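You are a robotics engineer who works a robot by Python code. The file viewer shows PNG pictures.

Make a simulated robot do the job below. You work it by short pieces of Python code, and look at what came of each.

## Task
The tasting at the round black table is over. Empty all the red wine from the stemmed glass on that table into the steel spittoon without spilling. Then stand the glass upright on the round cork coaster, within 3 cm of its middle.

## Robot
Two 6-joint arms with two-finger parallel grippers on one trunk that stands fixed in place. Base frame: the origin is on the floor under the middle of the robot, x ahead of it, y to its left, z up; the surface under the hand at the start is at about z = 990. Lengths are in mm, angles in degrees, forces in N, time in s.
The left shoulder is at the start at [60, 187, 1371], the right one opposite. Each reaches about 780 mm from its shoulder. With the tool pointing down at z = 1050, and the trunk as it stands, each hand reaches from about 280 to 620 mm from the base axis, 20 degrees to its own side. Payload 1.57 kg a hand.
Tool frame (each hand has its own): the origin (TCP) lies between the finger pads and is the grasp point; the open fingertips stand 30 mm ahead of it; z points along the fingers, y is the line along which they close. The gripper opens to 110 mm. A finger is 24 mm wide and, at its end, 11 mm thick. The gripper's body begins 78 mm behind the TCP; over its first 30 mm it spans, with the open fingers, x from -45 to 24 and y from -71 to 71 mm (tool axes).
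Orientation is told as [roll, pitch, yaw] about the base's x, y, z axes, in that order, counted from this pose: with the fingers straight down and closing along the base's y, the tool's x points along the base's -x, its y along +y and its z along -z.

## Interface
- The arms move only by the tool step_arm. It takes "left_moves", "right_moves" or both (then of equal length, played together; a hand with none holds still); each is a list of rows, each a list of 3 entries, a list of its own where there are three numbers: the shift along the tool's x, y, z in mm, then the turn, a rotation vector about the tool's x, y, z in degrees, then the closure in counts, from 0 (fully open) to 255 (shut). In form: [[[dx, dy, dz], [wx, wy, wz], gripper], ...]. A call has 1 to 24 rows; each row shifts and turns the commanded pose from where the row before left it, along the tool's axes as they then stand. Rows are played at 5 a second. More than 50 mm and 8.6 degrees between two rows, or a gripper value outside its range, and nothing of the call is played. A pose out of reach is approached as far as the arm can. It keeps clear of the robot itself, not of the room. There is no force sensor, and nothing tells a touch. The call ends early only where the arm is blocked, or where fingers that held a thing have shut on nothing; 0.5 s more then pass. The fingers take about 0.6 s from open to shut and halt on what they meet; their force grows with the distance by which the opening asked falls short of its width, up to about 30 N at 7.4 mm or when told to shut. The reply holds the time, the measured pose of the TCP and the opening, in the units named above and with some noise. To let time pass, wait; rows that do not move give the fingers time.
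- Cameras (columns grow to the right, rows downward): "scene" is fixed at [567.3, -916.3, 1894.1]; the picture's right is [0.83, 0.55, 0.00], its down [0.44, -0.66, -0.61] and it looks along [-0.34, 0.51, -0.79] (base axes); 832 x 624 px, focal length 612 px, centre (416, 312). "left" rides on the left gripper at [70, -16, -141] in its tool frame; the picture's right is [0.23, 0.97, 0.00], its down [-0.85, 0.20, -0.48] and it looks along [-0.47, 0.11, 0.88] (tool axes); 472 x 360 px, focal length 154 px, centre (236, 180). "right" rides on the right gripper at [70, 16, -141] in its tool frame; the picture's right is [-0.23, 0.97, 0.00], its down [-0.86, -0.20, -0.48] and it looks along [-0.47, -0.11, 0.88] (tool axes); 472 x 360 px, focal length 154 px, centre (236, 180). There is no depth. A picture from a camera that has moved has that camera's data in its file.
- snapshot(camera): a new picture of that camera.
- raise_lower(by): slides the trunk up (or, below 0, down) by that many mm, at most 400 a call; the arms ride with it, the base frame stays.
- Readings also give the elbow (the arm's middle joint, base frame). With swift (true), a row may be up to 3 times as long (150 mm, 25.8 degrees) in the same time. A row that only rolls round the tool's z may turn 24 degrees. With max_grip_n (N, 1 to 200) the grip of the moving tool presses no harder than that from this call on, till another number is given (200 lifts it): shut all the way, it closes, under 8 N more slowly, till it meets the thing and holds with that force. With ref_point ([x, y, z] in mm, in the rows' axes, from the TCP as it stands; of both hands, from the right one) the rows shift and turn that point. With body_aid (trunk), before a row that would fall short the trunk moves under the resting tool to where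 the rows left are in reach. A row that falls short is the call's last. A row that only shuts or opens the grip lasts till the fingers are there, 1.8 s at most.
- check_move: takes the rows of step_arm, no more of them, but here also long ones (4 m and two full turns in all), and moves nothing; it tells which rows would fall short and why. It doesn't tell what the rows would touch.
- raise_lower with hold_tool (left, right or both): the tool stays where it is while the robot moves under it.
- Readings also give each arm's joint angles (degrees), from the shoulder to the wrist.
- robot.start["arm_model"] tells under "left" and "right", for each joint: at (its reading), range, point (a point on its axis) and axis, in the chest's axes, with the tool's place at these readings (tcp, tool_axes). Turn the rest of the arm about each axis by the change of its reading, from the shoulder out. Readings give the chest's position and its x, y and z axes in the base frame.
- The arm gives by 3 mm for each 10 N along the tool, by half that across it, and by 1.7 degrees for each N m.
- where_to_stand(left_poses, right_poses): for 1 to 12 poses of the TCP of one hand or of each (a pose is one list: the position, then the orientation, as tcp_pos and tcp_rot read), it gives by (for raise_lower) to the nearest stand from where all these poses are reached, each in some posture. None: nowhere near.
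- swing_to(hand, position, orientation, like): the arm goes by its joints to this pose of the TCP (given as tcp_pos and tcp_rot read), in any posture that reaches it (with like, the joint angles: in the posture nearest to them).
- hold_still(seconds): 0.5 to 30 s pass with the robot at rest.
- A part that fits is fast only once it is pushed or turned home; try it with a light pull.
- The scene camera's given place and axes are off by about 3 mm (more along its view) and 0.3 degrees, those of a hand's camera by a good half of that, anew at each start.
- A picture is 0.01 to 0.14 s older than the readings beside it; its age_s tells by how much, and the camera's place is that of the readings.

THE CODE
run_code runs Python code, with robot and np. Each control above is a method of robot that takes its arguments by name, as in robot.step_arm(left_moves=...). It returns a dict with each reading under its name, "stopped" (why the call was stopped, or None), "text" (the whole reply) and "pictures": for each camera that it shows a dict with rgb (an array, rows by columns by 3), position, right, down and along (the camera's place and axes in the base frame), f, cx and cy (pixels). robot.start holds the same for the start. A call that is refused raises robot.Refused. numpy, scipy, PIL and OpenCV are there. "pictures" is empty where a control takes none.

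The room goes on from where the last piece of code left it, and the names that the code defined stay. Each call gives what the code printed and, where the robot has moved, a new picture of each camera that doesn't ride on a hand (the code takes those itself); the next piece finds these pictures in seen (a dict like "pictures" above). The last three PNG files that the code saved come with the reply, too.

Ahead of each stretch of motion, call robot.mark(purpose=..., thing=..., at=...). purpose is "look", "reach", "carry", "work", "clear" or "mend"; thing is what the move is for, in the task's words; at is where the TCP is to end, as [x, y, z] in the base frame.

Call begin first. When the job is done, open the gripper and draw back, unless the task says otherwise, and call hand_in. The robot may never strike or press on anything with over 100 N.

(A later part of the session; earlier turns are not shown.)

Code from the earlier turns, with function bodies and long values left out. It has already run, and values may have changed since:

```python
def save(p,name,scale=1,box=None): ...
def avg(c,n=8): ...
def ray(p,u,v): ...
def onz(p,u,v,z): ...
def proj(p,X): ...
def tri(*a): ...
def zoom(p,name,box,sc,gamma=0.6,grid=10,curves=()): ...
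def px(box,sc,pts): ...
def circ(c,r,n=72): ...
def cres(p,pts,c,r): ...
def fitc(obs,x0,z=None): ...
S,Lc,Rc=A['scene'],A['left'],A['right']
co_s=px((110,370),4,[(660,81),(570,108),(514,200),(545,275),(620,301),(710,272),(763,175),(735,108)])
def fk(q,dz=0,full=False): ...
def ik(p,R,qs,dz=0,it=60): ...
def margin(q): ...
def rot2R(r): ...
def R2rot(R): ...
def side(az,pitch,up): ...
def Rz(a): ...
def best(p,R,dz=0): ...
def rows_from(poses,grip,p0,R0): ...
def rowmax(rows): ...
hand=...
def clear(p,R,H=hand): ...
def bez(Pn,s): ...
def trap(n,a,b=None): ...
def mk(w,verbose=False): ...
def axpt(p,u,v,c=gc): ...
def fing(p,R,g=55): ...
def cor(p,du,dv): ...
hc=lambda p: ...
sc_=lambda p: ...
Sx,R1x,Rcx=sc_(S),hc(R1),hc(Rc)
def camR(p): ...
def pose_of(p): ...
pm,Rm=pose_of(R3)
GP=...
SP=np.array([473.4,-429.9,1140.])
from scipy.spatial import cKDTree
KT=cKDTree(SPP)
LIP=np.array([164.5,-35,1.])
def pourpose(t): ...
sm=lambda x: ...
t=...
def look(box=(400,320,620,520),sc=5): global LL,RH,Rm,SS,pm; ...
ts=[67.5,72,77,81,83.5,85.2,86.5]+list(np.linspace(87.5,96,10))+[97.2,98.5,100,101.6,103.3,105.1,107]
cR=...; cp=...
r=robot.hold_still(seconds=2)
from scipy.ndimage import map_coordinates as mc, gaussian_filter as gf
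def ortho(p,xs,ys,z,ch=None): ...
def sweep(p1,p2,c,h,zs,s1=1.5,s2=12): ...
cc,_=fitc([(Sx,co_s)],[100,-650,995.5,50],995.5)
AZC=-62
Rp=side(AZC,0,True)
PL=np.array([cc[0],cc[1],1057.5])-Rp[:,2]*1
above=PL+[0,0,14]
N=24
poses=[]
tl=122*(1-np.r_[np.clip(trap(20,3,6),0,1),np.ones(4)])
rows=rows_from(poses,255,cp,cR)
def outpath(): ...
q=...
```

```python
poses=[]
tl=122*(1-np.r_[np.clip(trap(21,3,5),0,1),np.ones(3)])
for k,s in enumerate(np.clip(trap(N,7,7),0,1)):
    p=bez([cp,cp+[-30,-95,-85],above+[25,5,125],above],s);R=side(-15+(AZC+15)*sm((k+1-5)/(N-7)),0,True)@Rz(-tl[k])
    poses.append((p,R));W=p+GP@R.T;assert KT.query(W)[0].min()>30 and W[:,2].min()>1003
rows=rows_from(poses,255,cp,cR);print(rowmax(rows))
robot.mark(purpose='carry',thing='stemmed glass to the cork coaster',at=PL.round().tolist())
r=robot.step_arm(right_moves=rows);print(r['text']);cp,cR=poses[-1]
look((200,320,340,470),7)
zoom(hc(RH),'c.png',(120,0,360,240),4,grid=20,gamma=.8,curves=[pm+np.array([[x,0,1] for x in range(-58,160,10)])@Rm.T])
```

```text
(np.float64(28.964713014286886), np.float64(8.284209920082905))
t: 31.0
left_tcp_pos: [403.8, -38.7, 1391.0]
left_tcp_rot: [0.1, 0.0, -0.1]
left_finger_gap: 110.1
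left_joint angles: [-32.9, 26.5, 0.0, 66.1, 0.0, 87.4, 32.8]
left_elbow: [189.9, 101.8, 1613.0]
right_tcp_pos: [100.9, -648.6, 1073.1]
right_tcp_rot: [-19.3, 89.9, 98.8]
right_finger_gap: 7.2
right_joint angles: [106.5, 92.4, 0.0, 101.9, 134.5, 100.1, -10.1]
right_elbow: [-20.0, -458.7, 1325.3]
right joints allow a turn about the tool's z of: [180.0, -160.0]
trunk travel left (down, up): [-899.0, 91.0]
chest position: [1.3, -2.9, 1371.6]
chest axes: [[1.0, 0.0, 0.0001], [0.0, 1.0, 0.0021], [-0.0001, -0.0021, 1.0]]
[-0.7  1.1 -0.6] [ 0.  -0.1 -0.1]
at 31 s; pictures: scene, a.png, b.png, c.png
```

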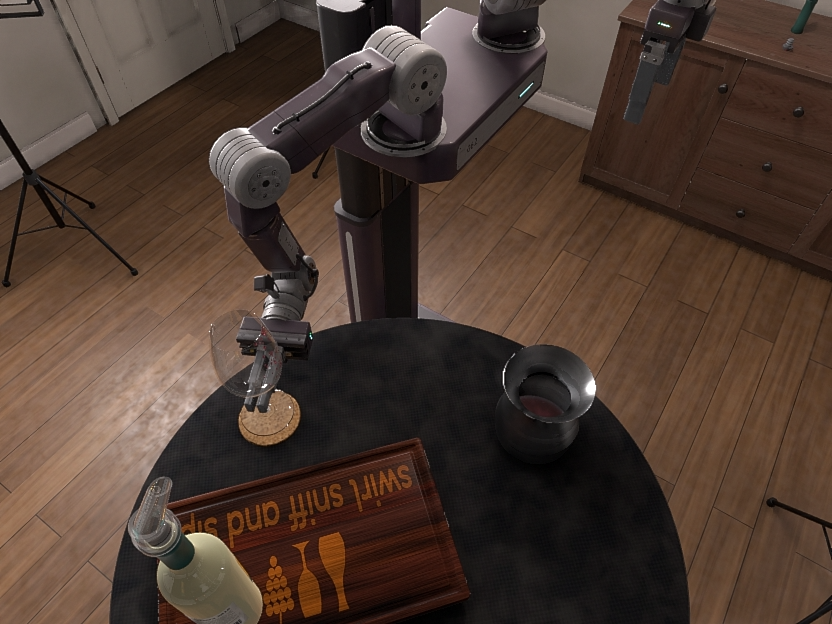

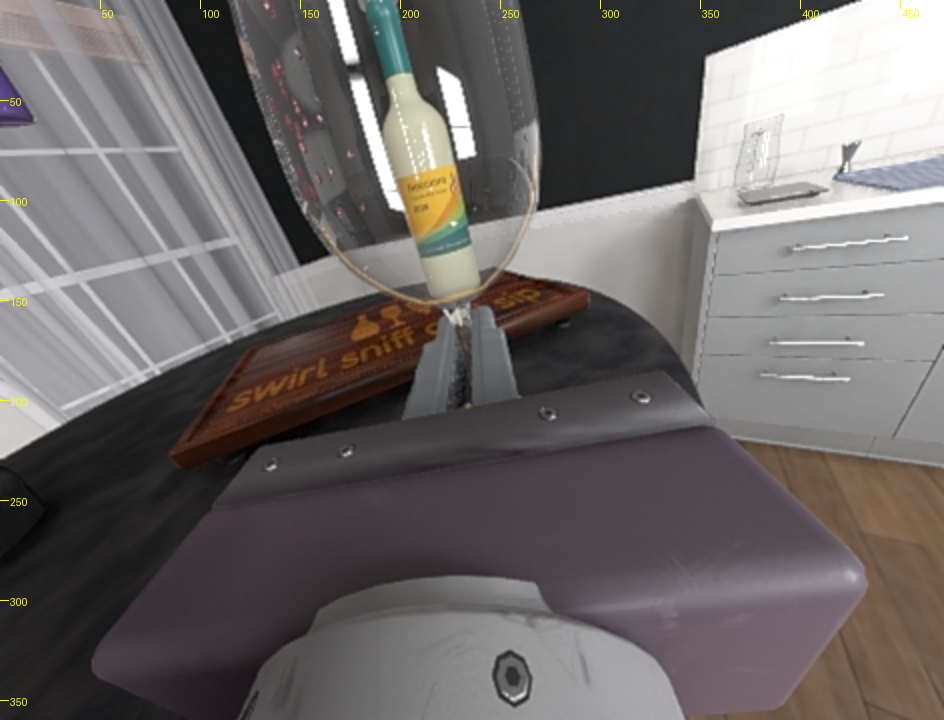

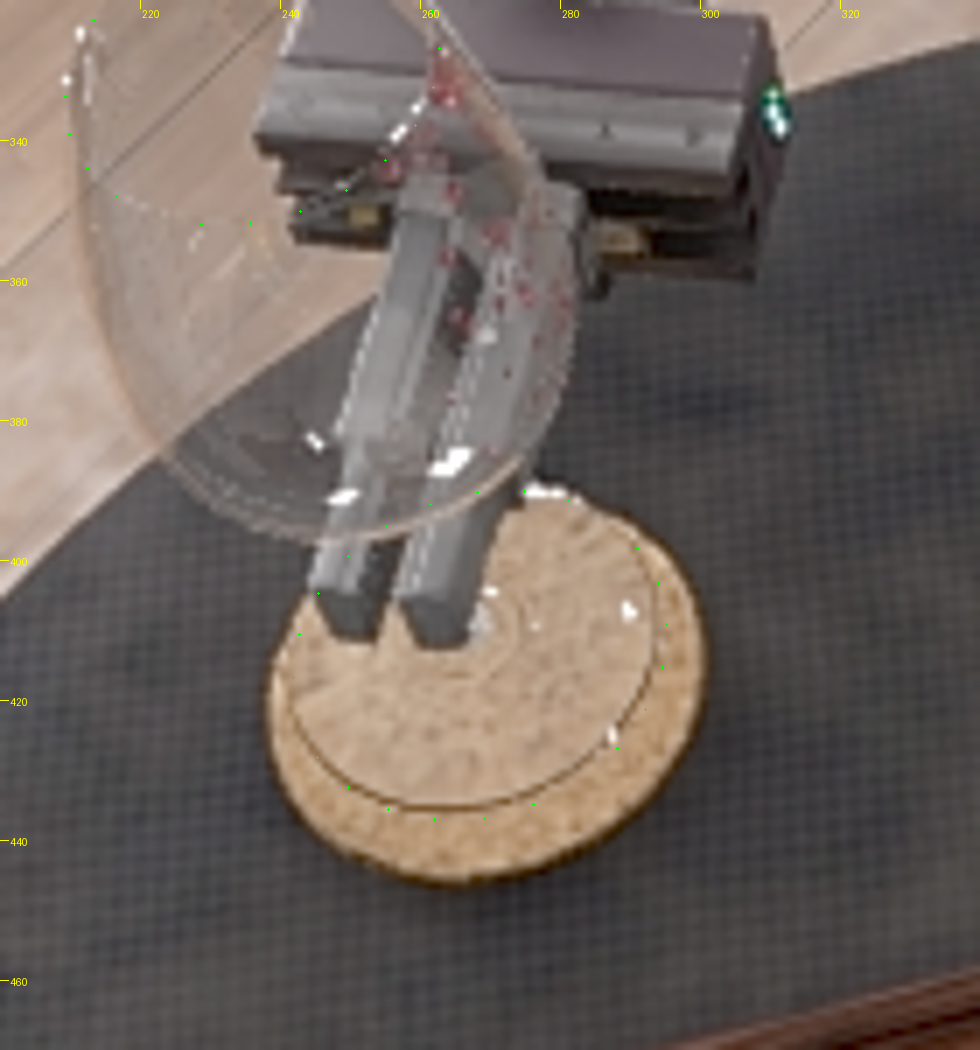

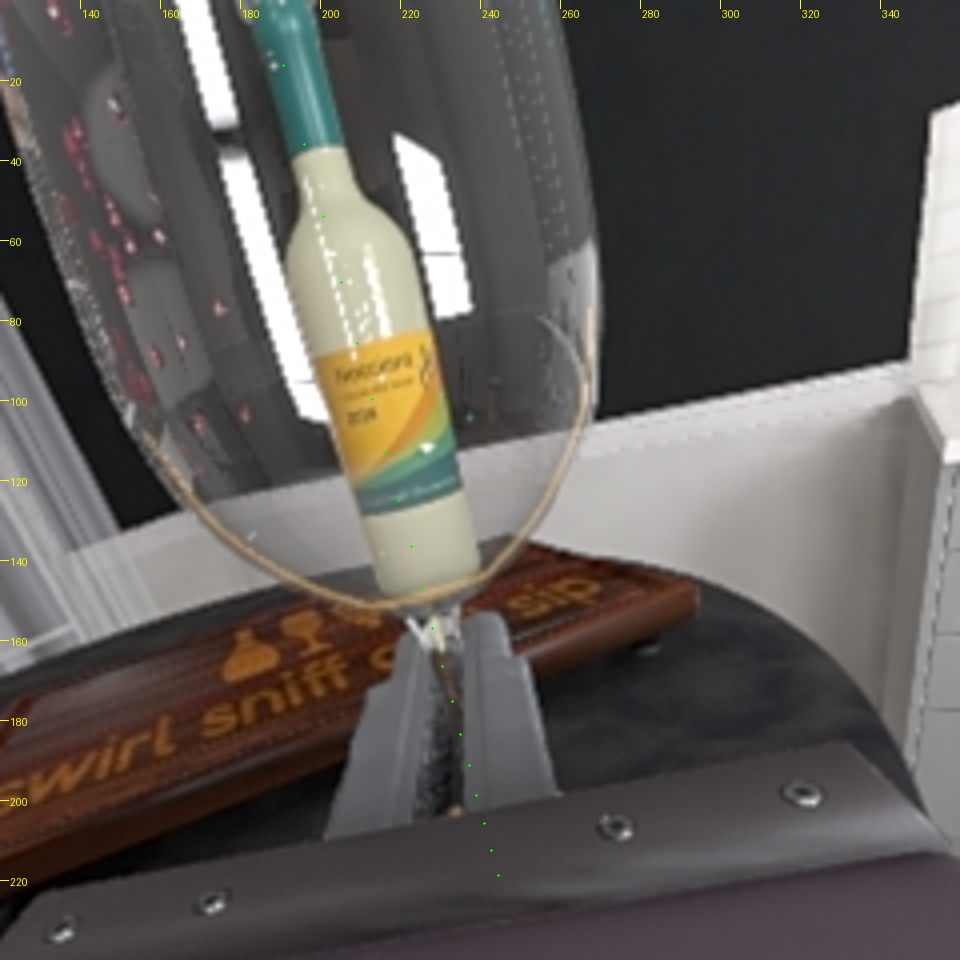

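```python
RHa,SSa=RH,SS
PL=PL+[1.5,-2,-0.5]
poses=[(cp+(PL-cp)*s,Rp) for s in[.15,.42,.66,.83,.94,1]]
r=robot.step_arm(right_moves=rows_from(poses,255,cp,cR));print(r['text']);cp,cR=poses[-1]
look((200,320,340,470),7)
zoom(hc(RH),'c.png',(120,0,360,240),4,grid=20,gamma=.8,curves=[pm+np.array([[x,0,1] for x in range(-58,160,10)])@Rm.T])
```

```text
t: 32.4
left_tcp_pos: [404.4, -36.3, 1391.3]
left_tcp_rot: [0.0, 0.0, -0.1]
left_finger_gap: 110.1
left_joint angles: [-32.9, 26.5, 0.0, 66.1, 0.0, 87.3, 32.8]
left_elbow: [189.9, 101.8, 1613.0]
right_tcp_pos: [103.9, -651.4, 1061.5]
right_tcp_rot: [-169.6, 89.8, -51.5]
right_finger_gap: 7.2
right_joint angles: [106.0, 95.1, 0.0, 97.9, 135.2, 99.5, -9.1]
right_elbow: [-18.3, -459.4, 1311.0]
right joints allow a turn about the tool's z of: [180.0, -160.0]
trunk travel left (down, up): [-899.0, 91.0]
chest position: [-0.4, -2.3, 1371.3]
chest axes: [[1.0, 0.0001, 0.0], [-0.0001, 1.0, 0.0009], [0.0, -0.0009, 1.0]]
[-0.3  3.1  1.5] [ 0.2  0.1 -0.1]
at 32 s; pictures: scene, a.png, b.png, c.png
```

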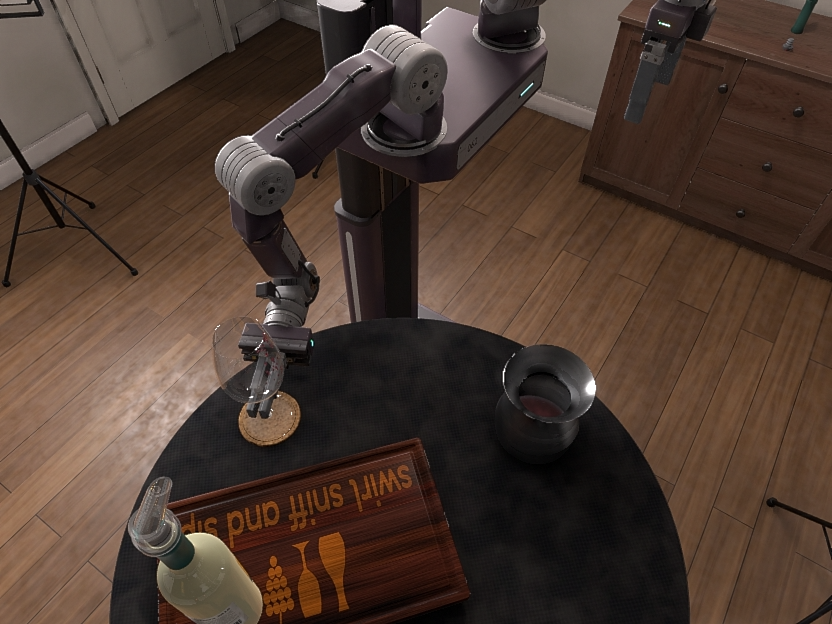

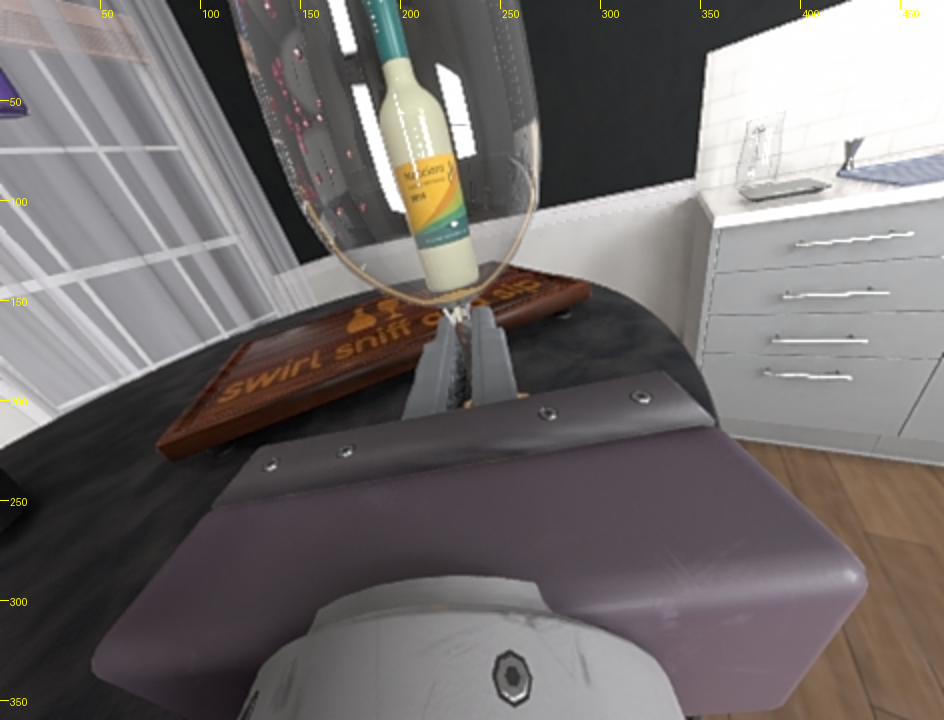

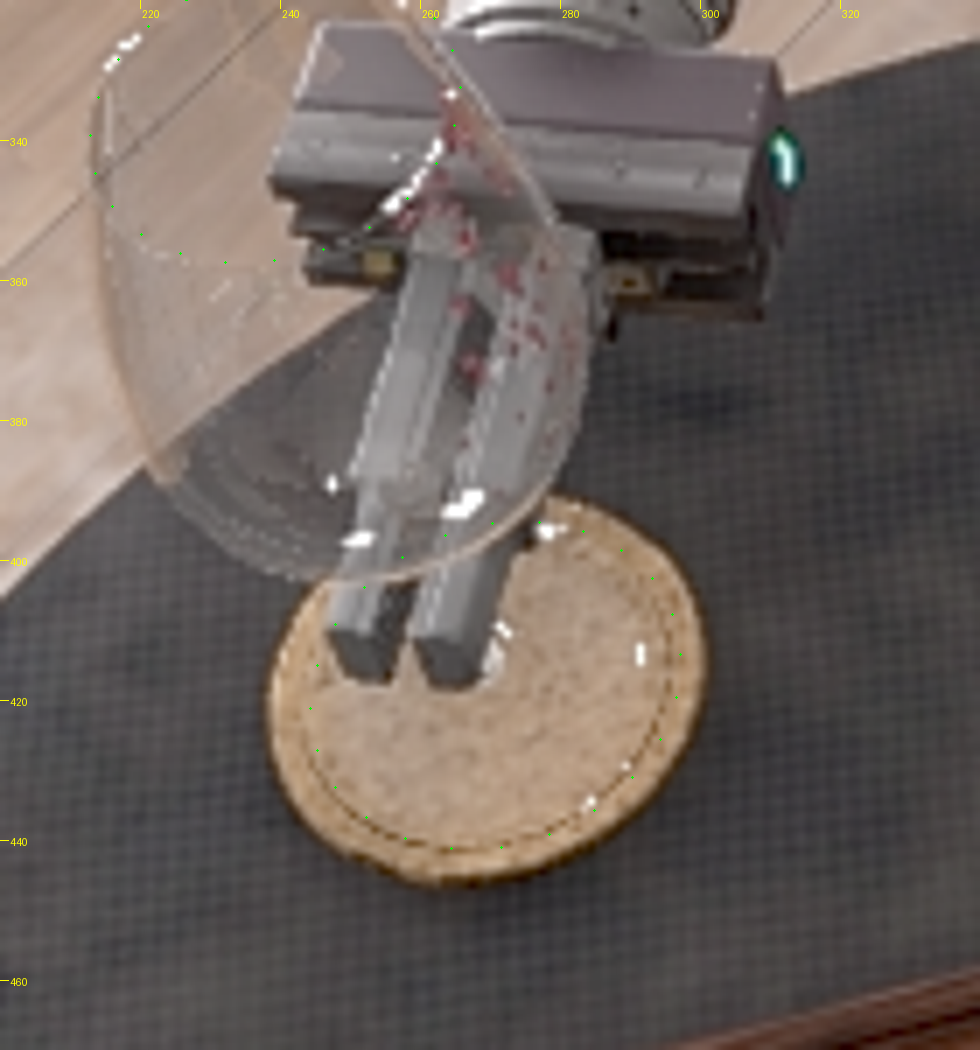

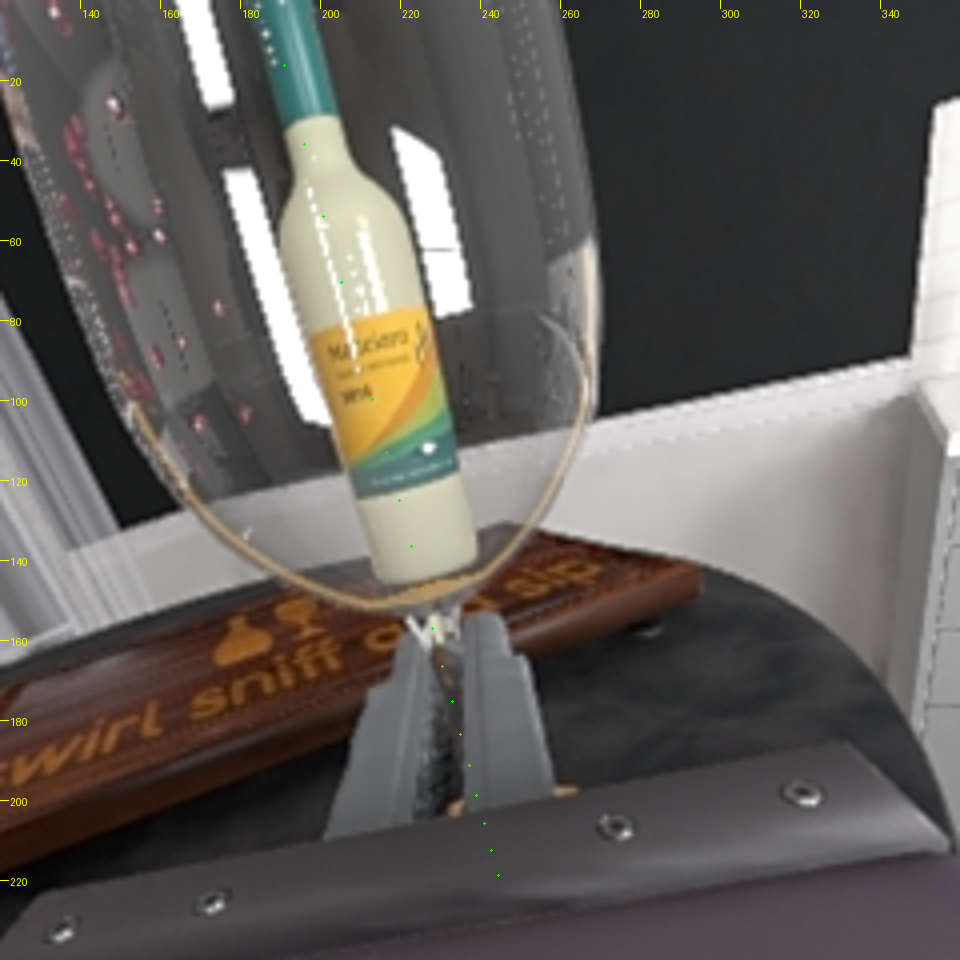

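```python
def outpath():
    o=[]
    for s in np.clip(trap(11,3,4),0,1):
        p=bez([PL,PL-Rp[:,2]*75,PL-Rp[:,2]*130+[12,6,10],np.array([105,-495,1115.])],s);o.append((p,side(AZC+12*sm((s-.4)/.6),6*sm((s-.15)/.85),True)))
    return o
q=np.array(r['right_joint angles']);KG=cKDTree(np.vstack([PL+GP@Rp.T,[PL+[0,0,z] for z in range(-60,30,3)]]))
op=outpath();gr=[100,60,25]+[0]*8
for (p,R),g in zip(op,gr):
    q,e=ik(p,R,q);h=55*(1-g/255);print(p,q,round(margin(q)),fk(q,0,True)[2][5],R.T@(PL-p),round(KG.query(np.vstack(fing(p,R,h)))[0].min()))
rows=[[[0,0,0],[0,0,0],140]]+rows_from(op,gr,cp,cR);print(rowmax(rows))
print(robot.check_move(right_moves=rows)['text'])
```

```text
[ 102. -647. 1057.] [106.3  95.7   0.   97.6 134.9  99.5  -9.4] 16 [ -12.1 -432.5 1057. ] [-0.  0.  5.] 28
[  95.5 -634.  1057.3] [108.6  95.9   0.   99.7 132.3 100.6 -11.5] 14 [ -18.6 -419.5 1057.2] [-0.3  0.3 19.5] 33
[  86.1 -613.1 1058.4] [112.5  96.2   0.  103.1 127.9 102.  -15.1] 13 [ -28.  -398.6 1058.6] [-1.4  1.9 42.4] 36
[  77.8 -589.4 1061.4] [117.1  95.9   0.  107.6 122.8 102.5 -19.6] 12 [ -36.3 -374.8 1064.4] [-3.5  5.7 67.3] 43
[  73.3 -567.1 1066.4] [121.5  95.    0.  112.5 118.  101.7 -24.1] 7 [ -42.3 -353.4 1074.3] [-6.5 12.8 89.2] 48
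[  73.2 -546.4 1073.8] [126.4  93.    0.  116.6 111.3  98.  -27.4] 3 [ -52.2 -338.7 1087.7] [-10.8  27.6 106.8] 51
[  78.  -527.4 1084.2] [130.4  90.1   0.  120.5 104.9  93.4 -29.6] -1 [ -60.9 -329.  1103.6] [-17.7  49.5 118.5] 51
[  86.8 -512.3 1095.9] [132.2  87.5   0.  124.5 101.1  90.4 -31.5] -3 [ -62.6 -322.  1119.1] [-27.2  72.1 123.5] 51
[  95.9 -502.4 1105.9] [132.4  85.9   0.  128.   99.9  89.5 -33.5] -3 [ -58.2 -316.1 1130.8] [-36.3  88.5 124.6] 50
[ 102.6 -496.8 1112.6] [132.1  85.2   0.  130.5  99.9  89.7 -35.3] -3 [ -52.7 -311.6 1138. ] [-42.8  98.  124.8] 51
[ 105. -495. 1115.] [131.9  85.    0.  131.4 100.1  90.  -36. ] -3 [ -50.4 -309.9 1140.4] [-45.2 101.1 124.8] 52
(np.float64(25.367234378228936), np.float64(4.10775948663015))
right hand would fall short: row 8, 9 (row 8: joint 1 at its end (1 is at the shoulder); short by 6.0 mm and 1.0 degrees; no clear posture reaches the last pose from here; it does with the tool turned by [-9.0, -6.0, -11.0] degrees about the base axes; with body_aid the robot looks for a place from which the rows are in reach)
at 32 s; pictures: scene
```

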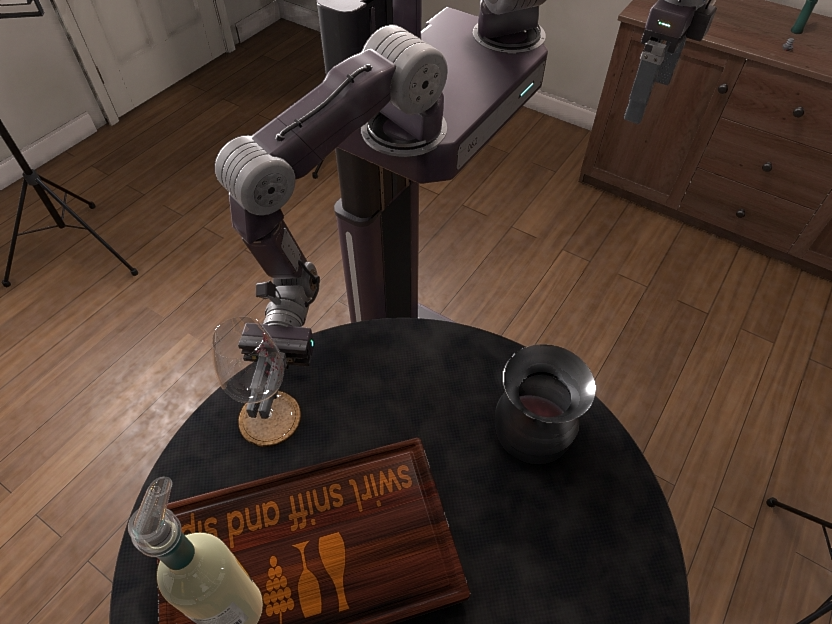

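```python
END=np.array([125,-490,1100.])
def outpath():
    o=[]
    for s in np.clip(trap(11,3,4),0,1):
        p=bez([PL,PL-Rp[:,2]*75,PL-Rp[:,2]*140+[10,5,10],END],s);o.append((p,side(AZC+3*sm((s-.5)/.5),5*sm((s-.15)/.85),True)))
    return o
q=np.array(r['right_joint angles']);op=outpath()
for (p,R),g in zip(op,gr):
    q,e=ik(p,R,q);h=55*(1-g/255);print(p,q,round(margin(q)),fk(q,0,True)[2][5],round(KG.query(np.vstack(fing(p,R,h)))[0].min()))
rows=[[[0,0,0],[0,0,0],140]]+rows_from(op,gr,cp,cR);print(rowmax(rows))
print(robot.check_move(right_moves=rows)['text'])
```

```text
[ 102. -647. 1057.] [106.3  95.7   0.   97.6 134.9  99.5  -9.4] 16 [ -12.1 -432.4 1057. ] 28
[  95.3 -633.9 1057.2] [108.7  95.9   0.   99.7 132.2 100.7 -11.5] 14 [ -18.7 -419.3 1057.2] 33
[  85.6 -612.4 1058.3] [112.7  96.2   0.  103.1 127.7 102.1 -15.2] 13 [ -28.5 -397.8 1058.5] 36
[  77.1 -587.4 1060.8] [117.5  96.2   0.  107.6 122.3 102.6 -19.9] 11 [ -37.  -372.9 1063.3] 44
[  73.  -563.8 1064.9] [121.8  95.8   0.  112.5 117.7 102.3 -24.8] 7 [ -41.1 -349.3 1071.5] 51
[  74.6 -541.9 1070.6] [125.4  95.3   0.  117.6 113.9 101.5 -29.7] 4 [ -40.6 -328.2 1082.1] 57
[  83.  -522.1 1078.3] [127.7  94.6   0.  122.7 110.8 100.5 -34.6] 1 [ -35.9 -310.7 1094.5] 60
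[  96.9 -506.7 1086.7] [127.6  94.4   0.  127.4 109.7 100.9 -39. ] 1 [ -25.5 -297.7 1106.1] 61
[ 111.  -496.9 1093.7] [125.6  94.7   0.  130.9 110.4 103.  -42.3] 3 [ -13.2 -289.1 1114.5] 61
[ 121.3 -491.7 1098.4] [123.1  95.3   0.  133.1 111.6 105.5 -44.2] 6 [  -3.4 -284.1 1119.5] 62
[ 125. -490. 1100.] [121.9  95.5   0.  133.8 112.2 106.7 -44.8] 7 [   0.3 -282.5 1121.1] 62
(np.float64(26.47252932758787), np.float64(1.5216418763953625))
every row is in reach
at 32 s; pictures: scene
```

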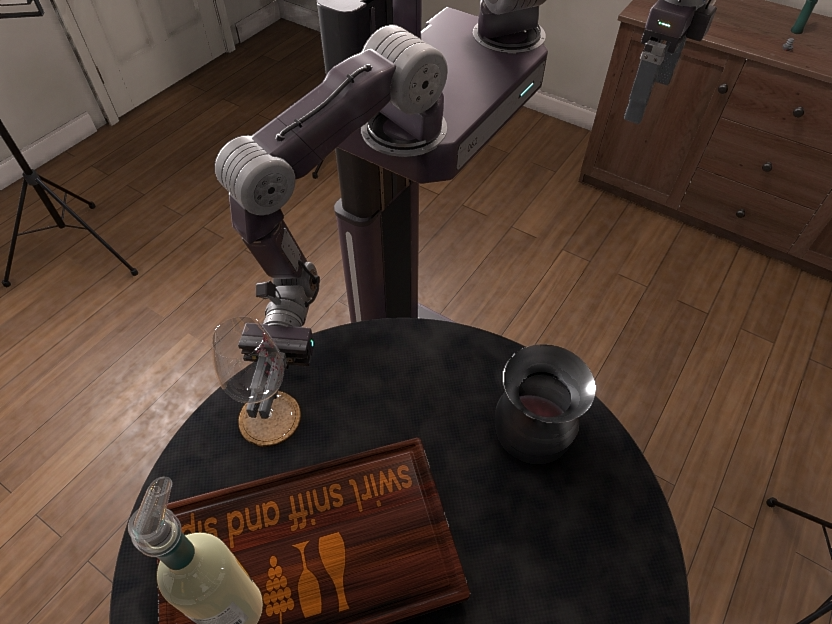

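```python
END=np.array([112,-500,1088.])
op=[]
for s in np.clip(trap(11,3,4),0,1):
    op.append((bez([PL,PL-Rp[:,2]*70,PL-Rp[:,2]*125+[14,7,6],END],s),side(AZC-4*sm((s-.2)/.7),3*sm((s-.15)/.85),True)))
q=np.array(r['right_joint angles'])
for (p,R),g in zip(op,gr):
    q,e=ik(p,R,q);assert margin(q)>2 and KG.query(np.vstack(fing(p,R,55*(1-g/255))))[0].min()>20,(q,)
rows=[[[0,0,0],[0,0,0],140]]+rows_from(op,gr,cp,cR)
t=robot.check_move(right_moves=rows)['text'];print(t);assert t.startswith('every')
robot.mark(purpose='clear',thing='stemmed glass',at=END.tolist())
r=robot.step_arm(right_moves=rows);print(r['text']);cp,cR=op[-1]
RH=avg('right',4);SS=avg('scene',6)
zoom(RH,'a.png',(0,0,472,360),2,grid=50,gamma=.8)
zoom(sc_(SS),'b.png',(195,305,335,465),6,grid=20,curves=[circ([cc[0],cc[1],997.5],42.8,24),circ([cc[0],cc[1],1224],34.8,24)])
zoom(SS,'c.png',(100,300,700,624),2,grid=0,gamma=.55)
```

```text
Traceback (most recent call last):
  File "code27", line 8, in <module>
    q,e=ik(p,R,q);assert margin(q)>2 and KG.query(np.vstack(fing(p,R,55*(1-g/255))))[0].min()>20,(q,)
                         ^^^^^^^^^^^^^^^^^^^^^^^^^^^^^^^^^^^^^^^^^^^^^^^^^^^^^^^^^^^^^^^^^^^^^^^
AssertionError: (array([119.7,  99.7,   0. , 127.9, 118.5, 113.6, -40.5]),)
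at 32 s; pictures: none, as the robot has not moved
```

```python
END=np.array([110,-503,1090.])
op=[]
for s in np.clip(trap(11,3,4),0,1):
    op.append((bez([PL,PL-Rp[:,2]*70,PL-Rp[:,2]*125+[14,7,6],END],s),side(AZC-2*sm((s-.2)/.7),7*sm((s-.15)/.85),True)))
q=np.array(r['right_joint angles'])
for (p,R),g in zip(op,gr):
    q,e=ik(p,R,q);assert margin(q)>2 and KG.query(np.vstack(fing(p,R,55*(1-g/255))))[0].min()>20,(q,)
rows=[[[0,0,0],[0,0,0],140]]+rows_from(op,gr,cp,cR)
t=robot.check_move(right_moves=rows)['text'];print(t);assert t.startswith('every')
robot.mark(purpose='clear',thing='stemmed glass',at=END.tolist())
r=robot.step_arm(right_moves=rows);print(r['text']);cp,cR=op[-1]
RH=avg('right',4);SS=avg('scene',6)
zoom(RH,'a.png',(0,0,472,360),2,grid=50,gamma=.8)
zoom(sc_(SS),'b.png',(195,305,335,465),6,grid=20,curves=[circ([cc[0],cc[1],997.5],42.8,24),circ([cc[0],cc[1],1224],34.8,24)])
zoom(SS,'c.png',(100,300,700,624),2,grid=0,gamma=.55)
```

```text
every row is in reach
t: 35.5
left_tcp_pos: [403.0, -38.4, 1390.8]
left_tcp_rot: [0.1, 0.0, -0.1]
left_finger_gap: 110.1
left_joint angles: [-33.0, 26.6, 0.0, 66.0, 0.0, 87.4, 32.9]
left_elbow: [189.9, 101.8, 1613.0]
right_tcp_pos: [110.4, -502.9, 1091.7]
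right_tcp_rot: [0.9, 83.0, 116.6]
right_finger_gap: 110.2
right_joint angles: [119.3, 95.8, 0.0, 133.8, 119.5, 110.8, -42.1]
right_elbow: [-75.9, -432.9, 1309.0]
right joints allow a turn about the tool's z of: [210.0, -130.0]
trunk travel left (down, up): [-899.0, 91.0]
chest position: [0.6, -1.5, 1370.5]
chest axes: [[1.0, 0.0, 0.0002], [0.0, 1.0, 0.0016], [-0.0002, -0.0016, 1.0]]
at 35 s; pictures: scene, a.png, b.png, c.png
```

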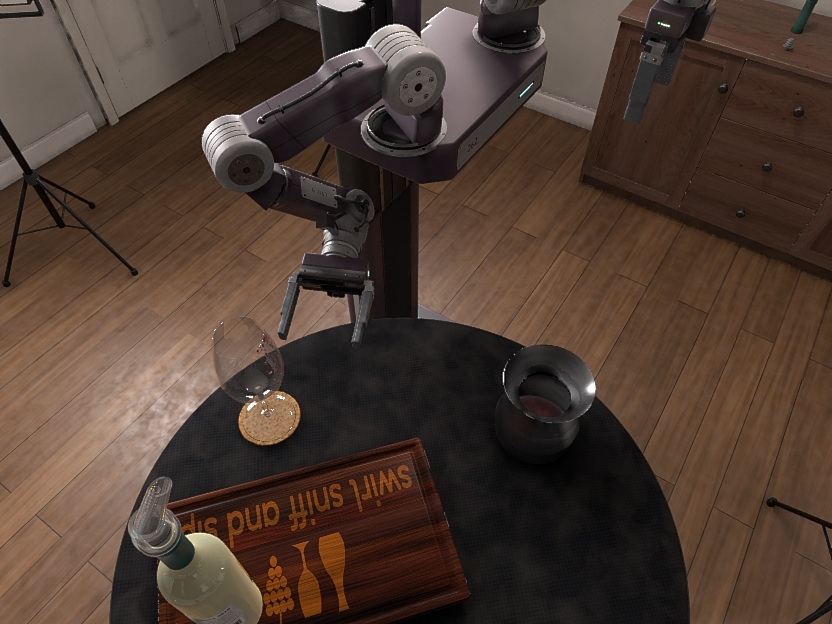

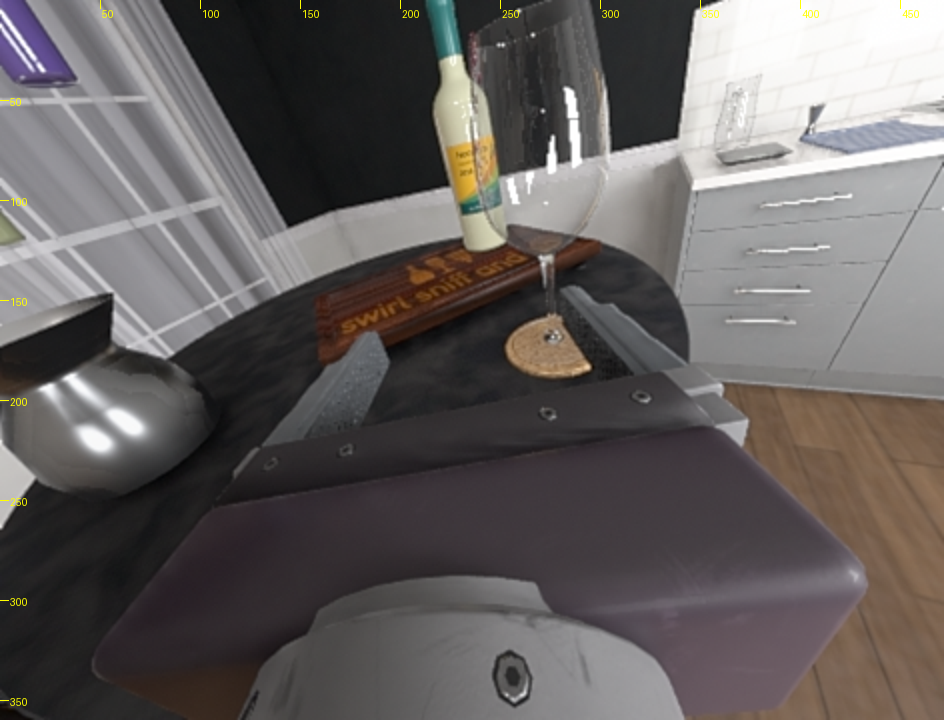

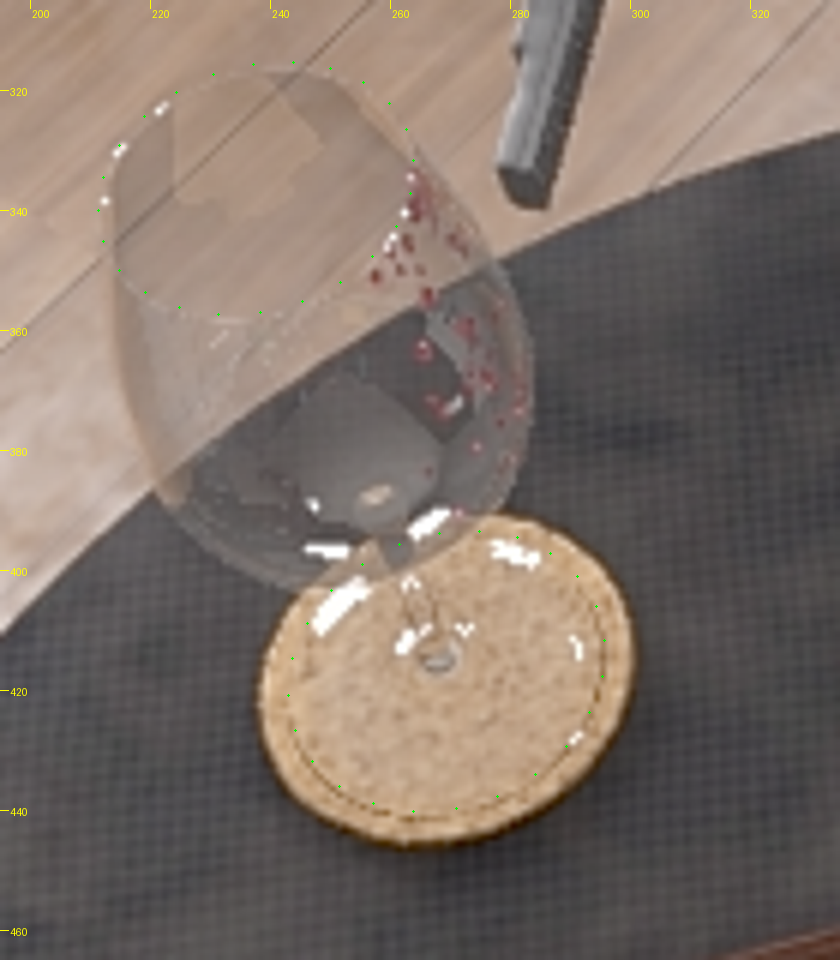

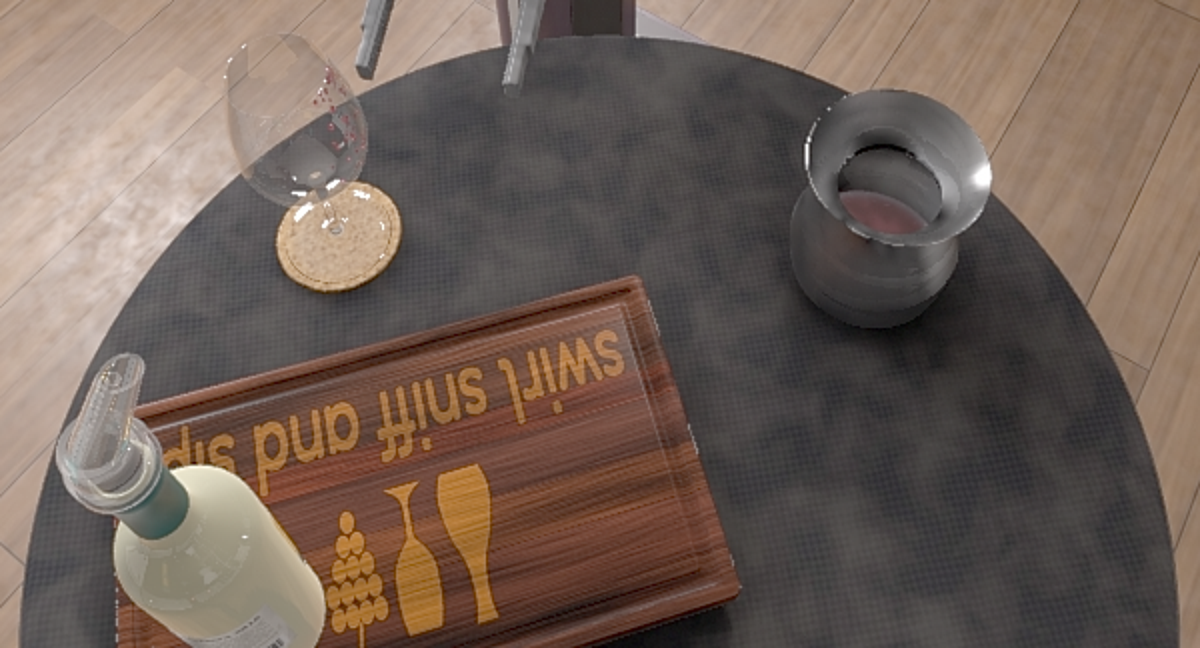

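Request:
hand_in()

```text
Handed in.
```

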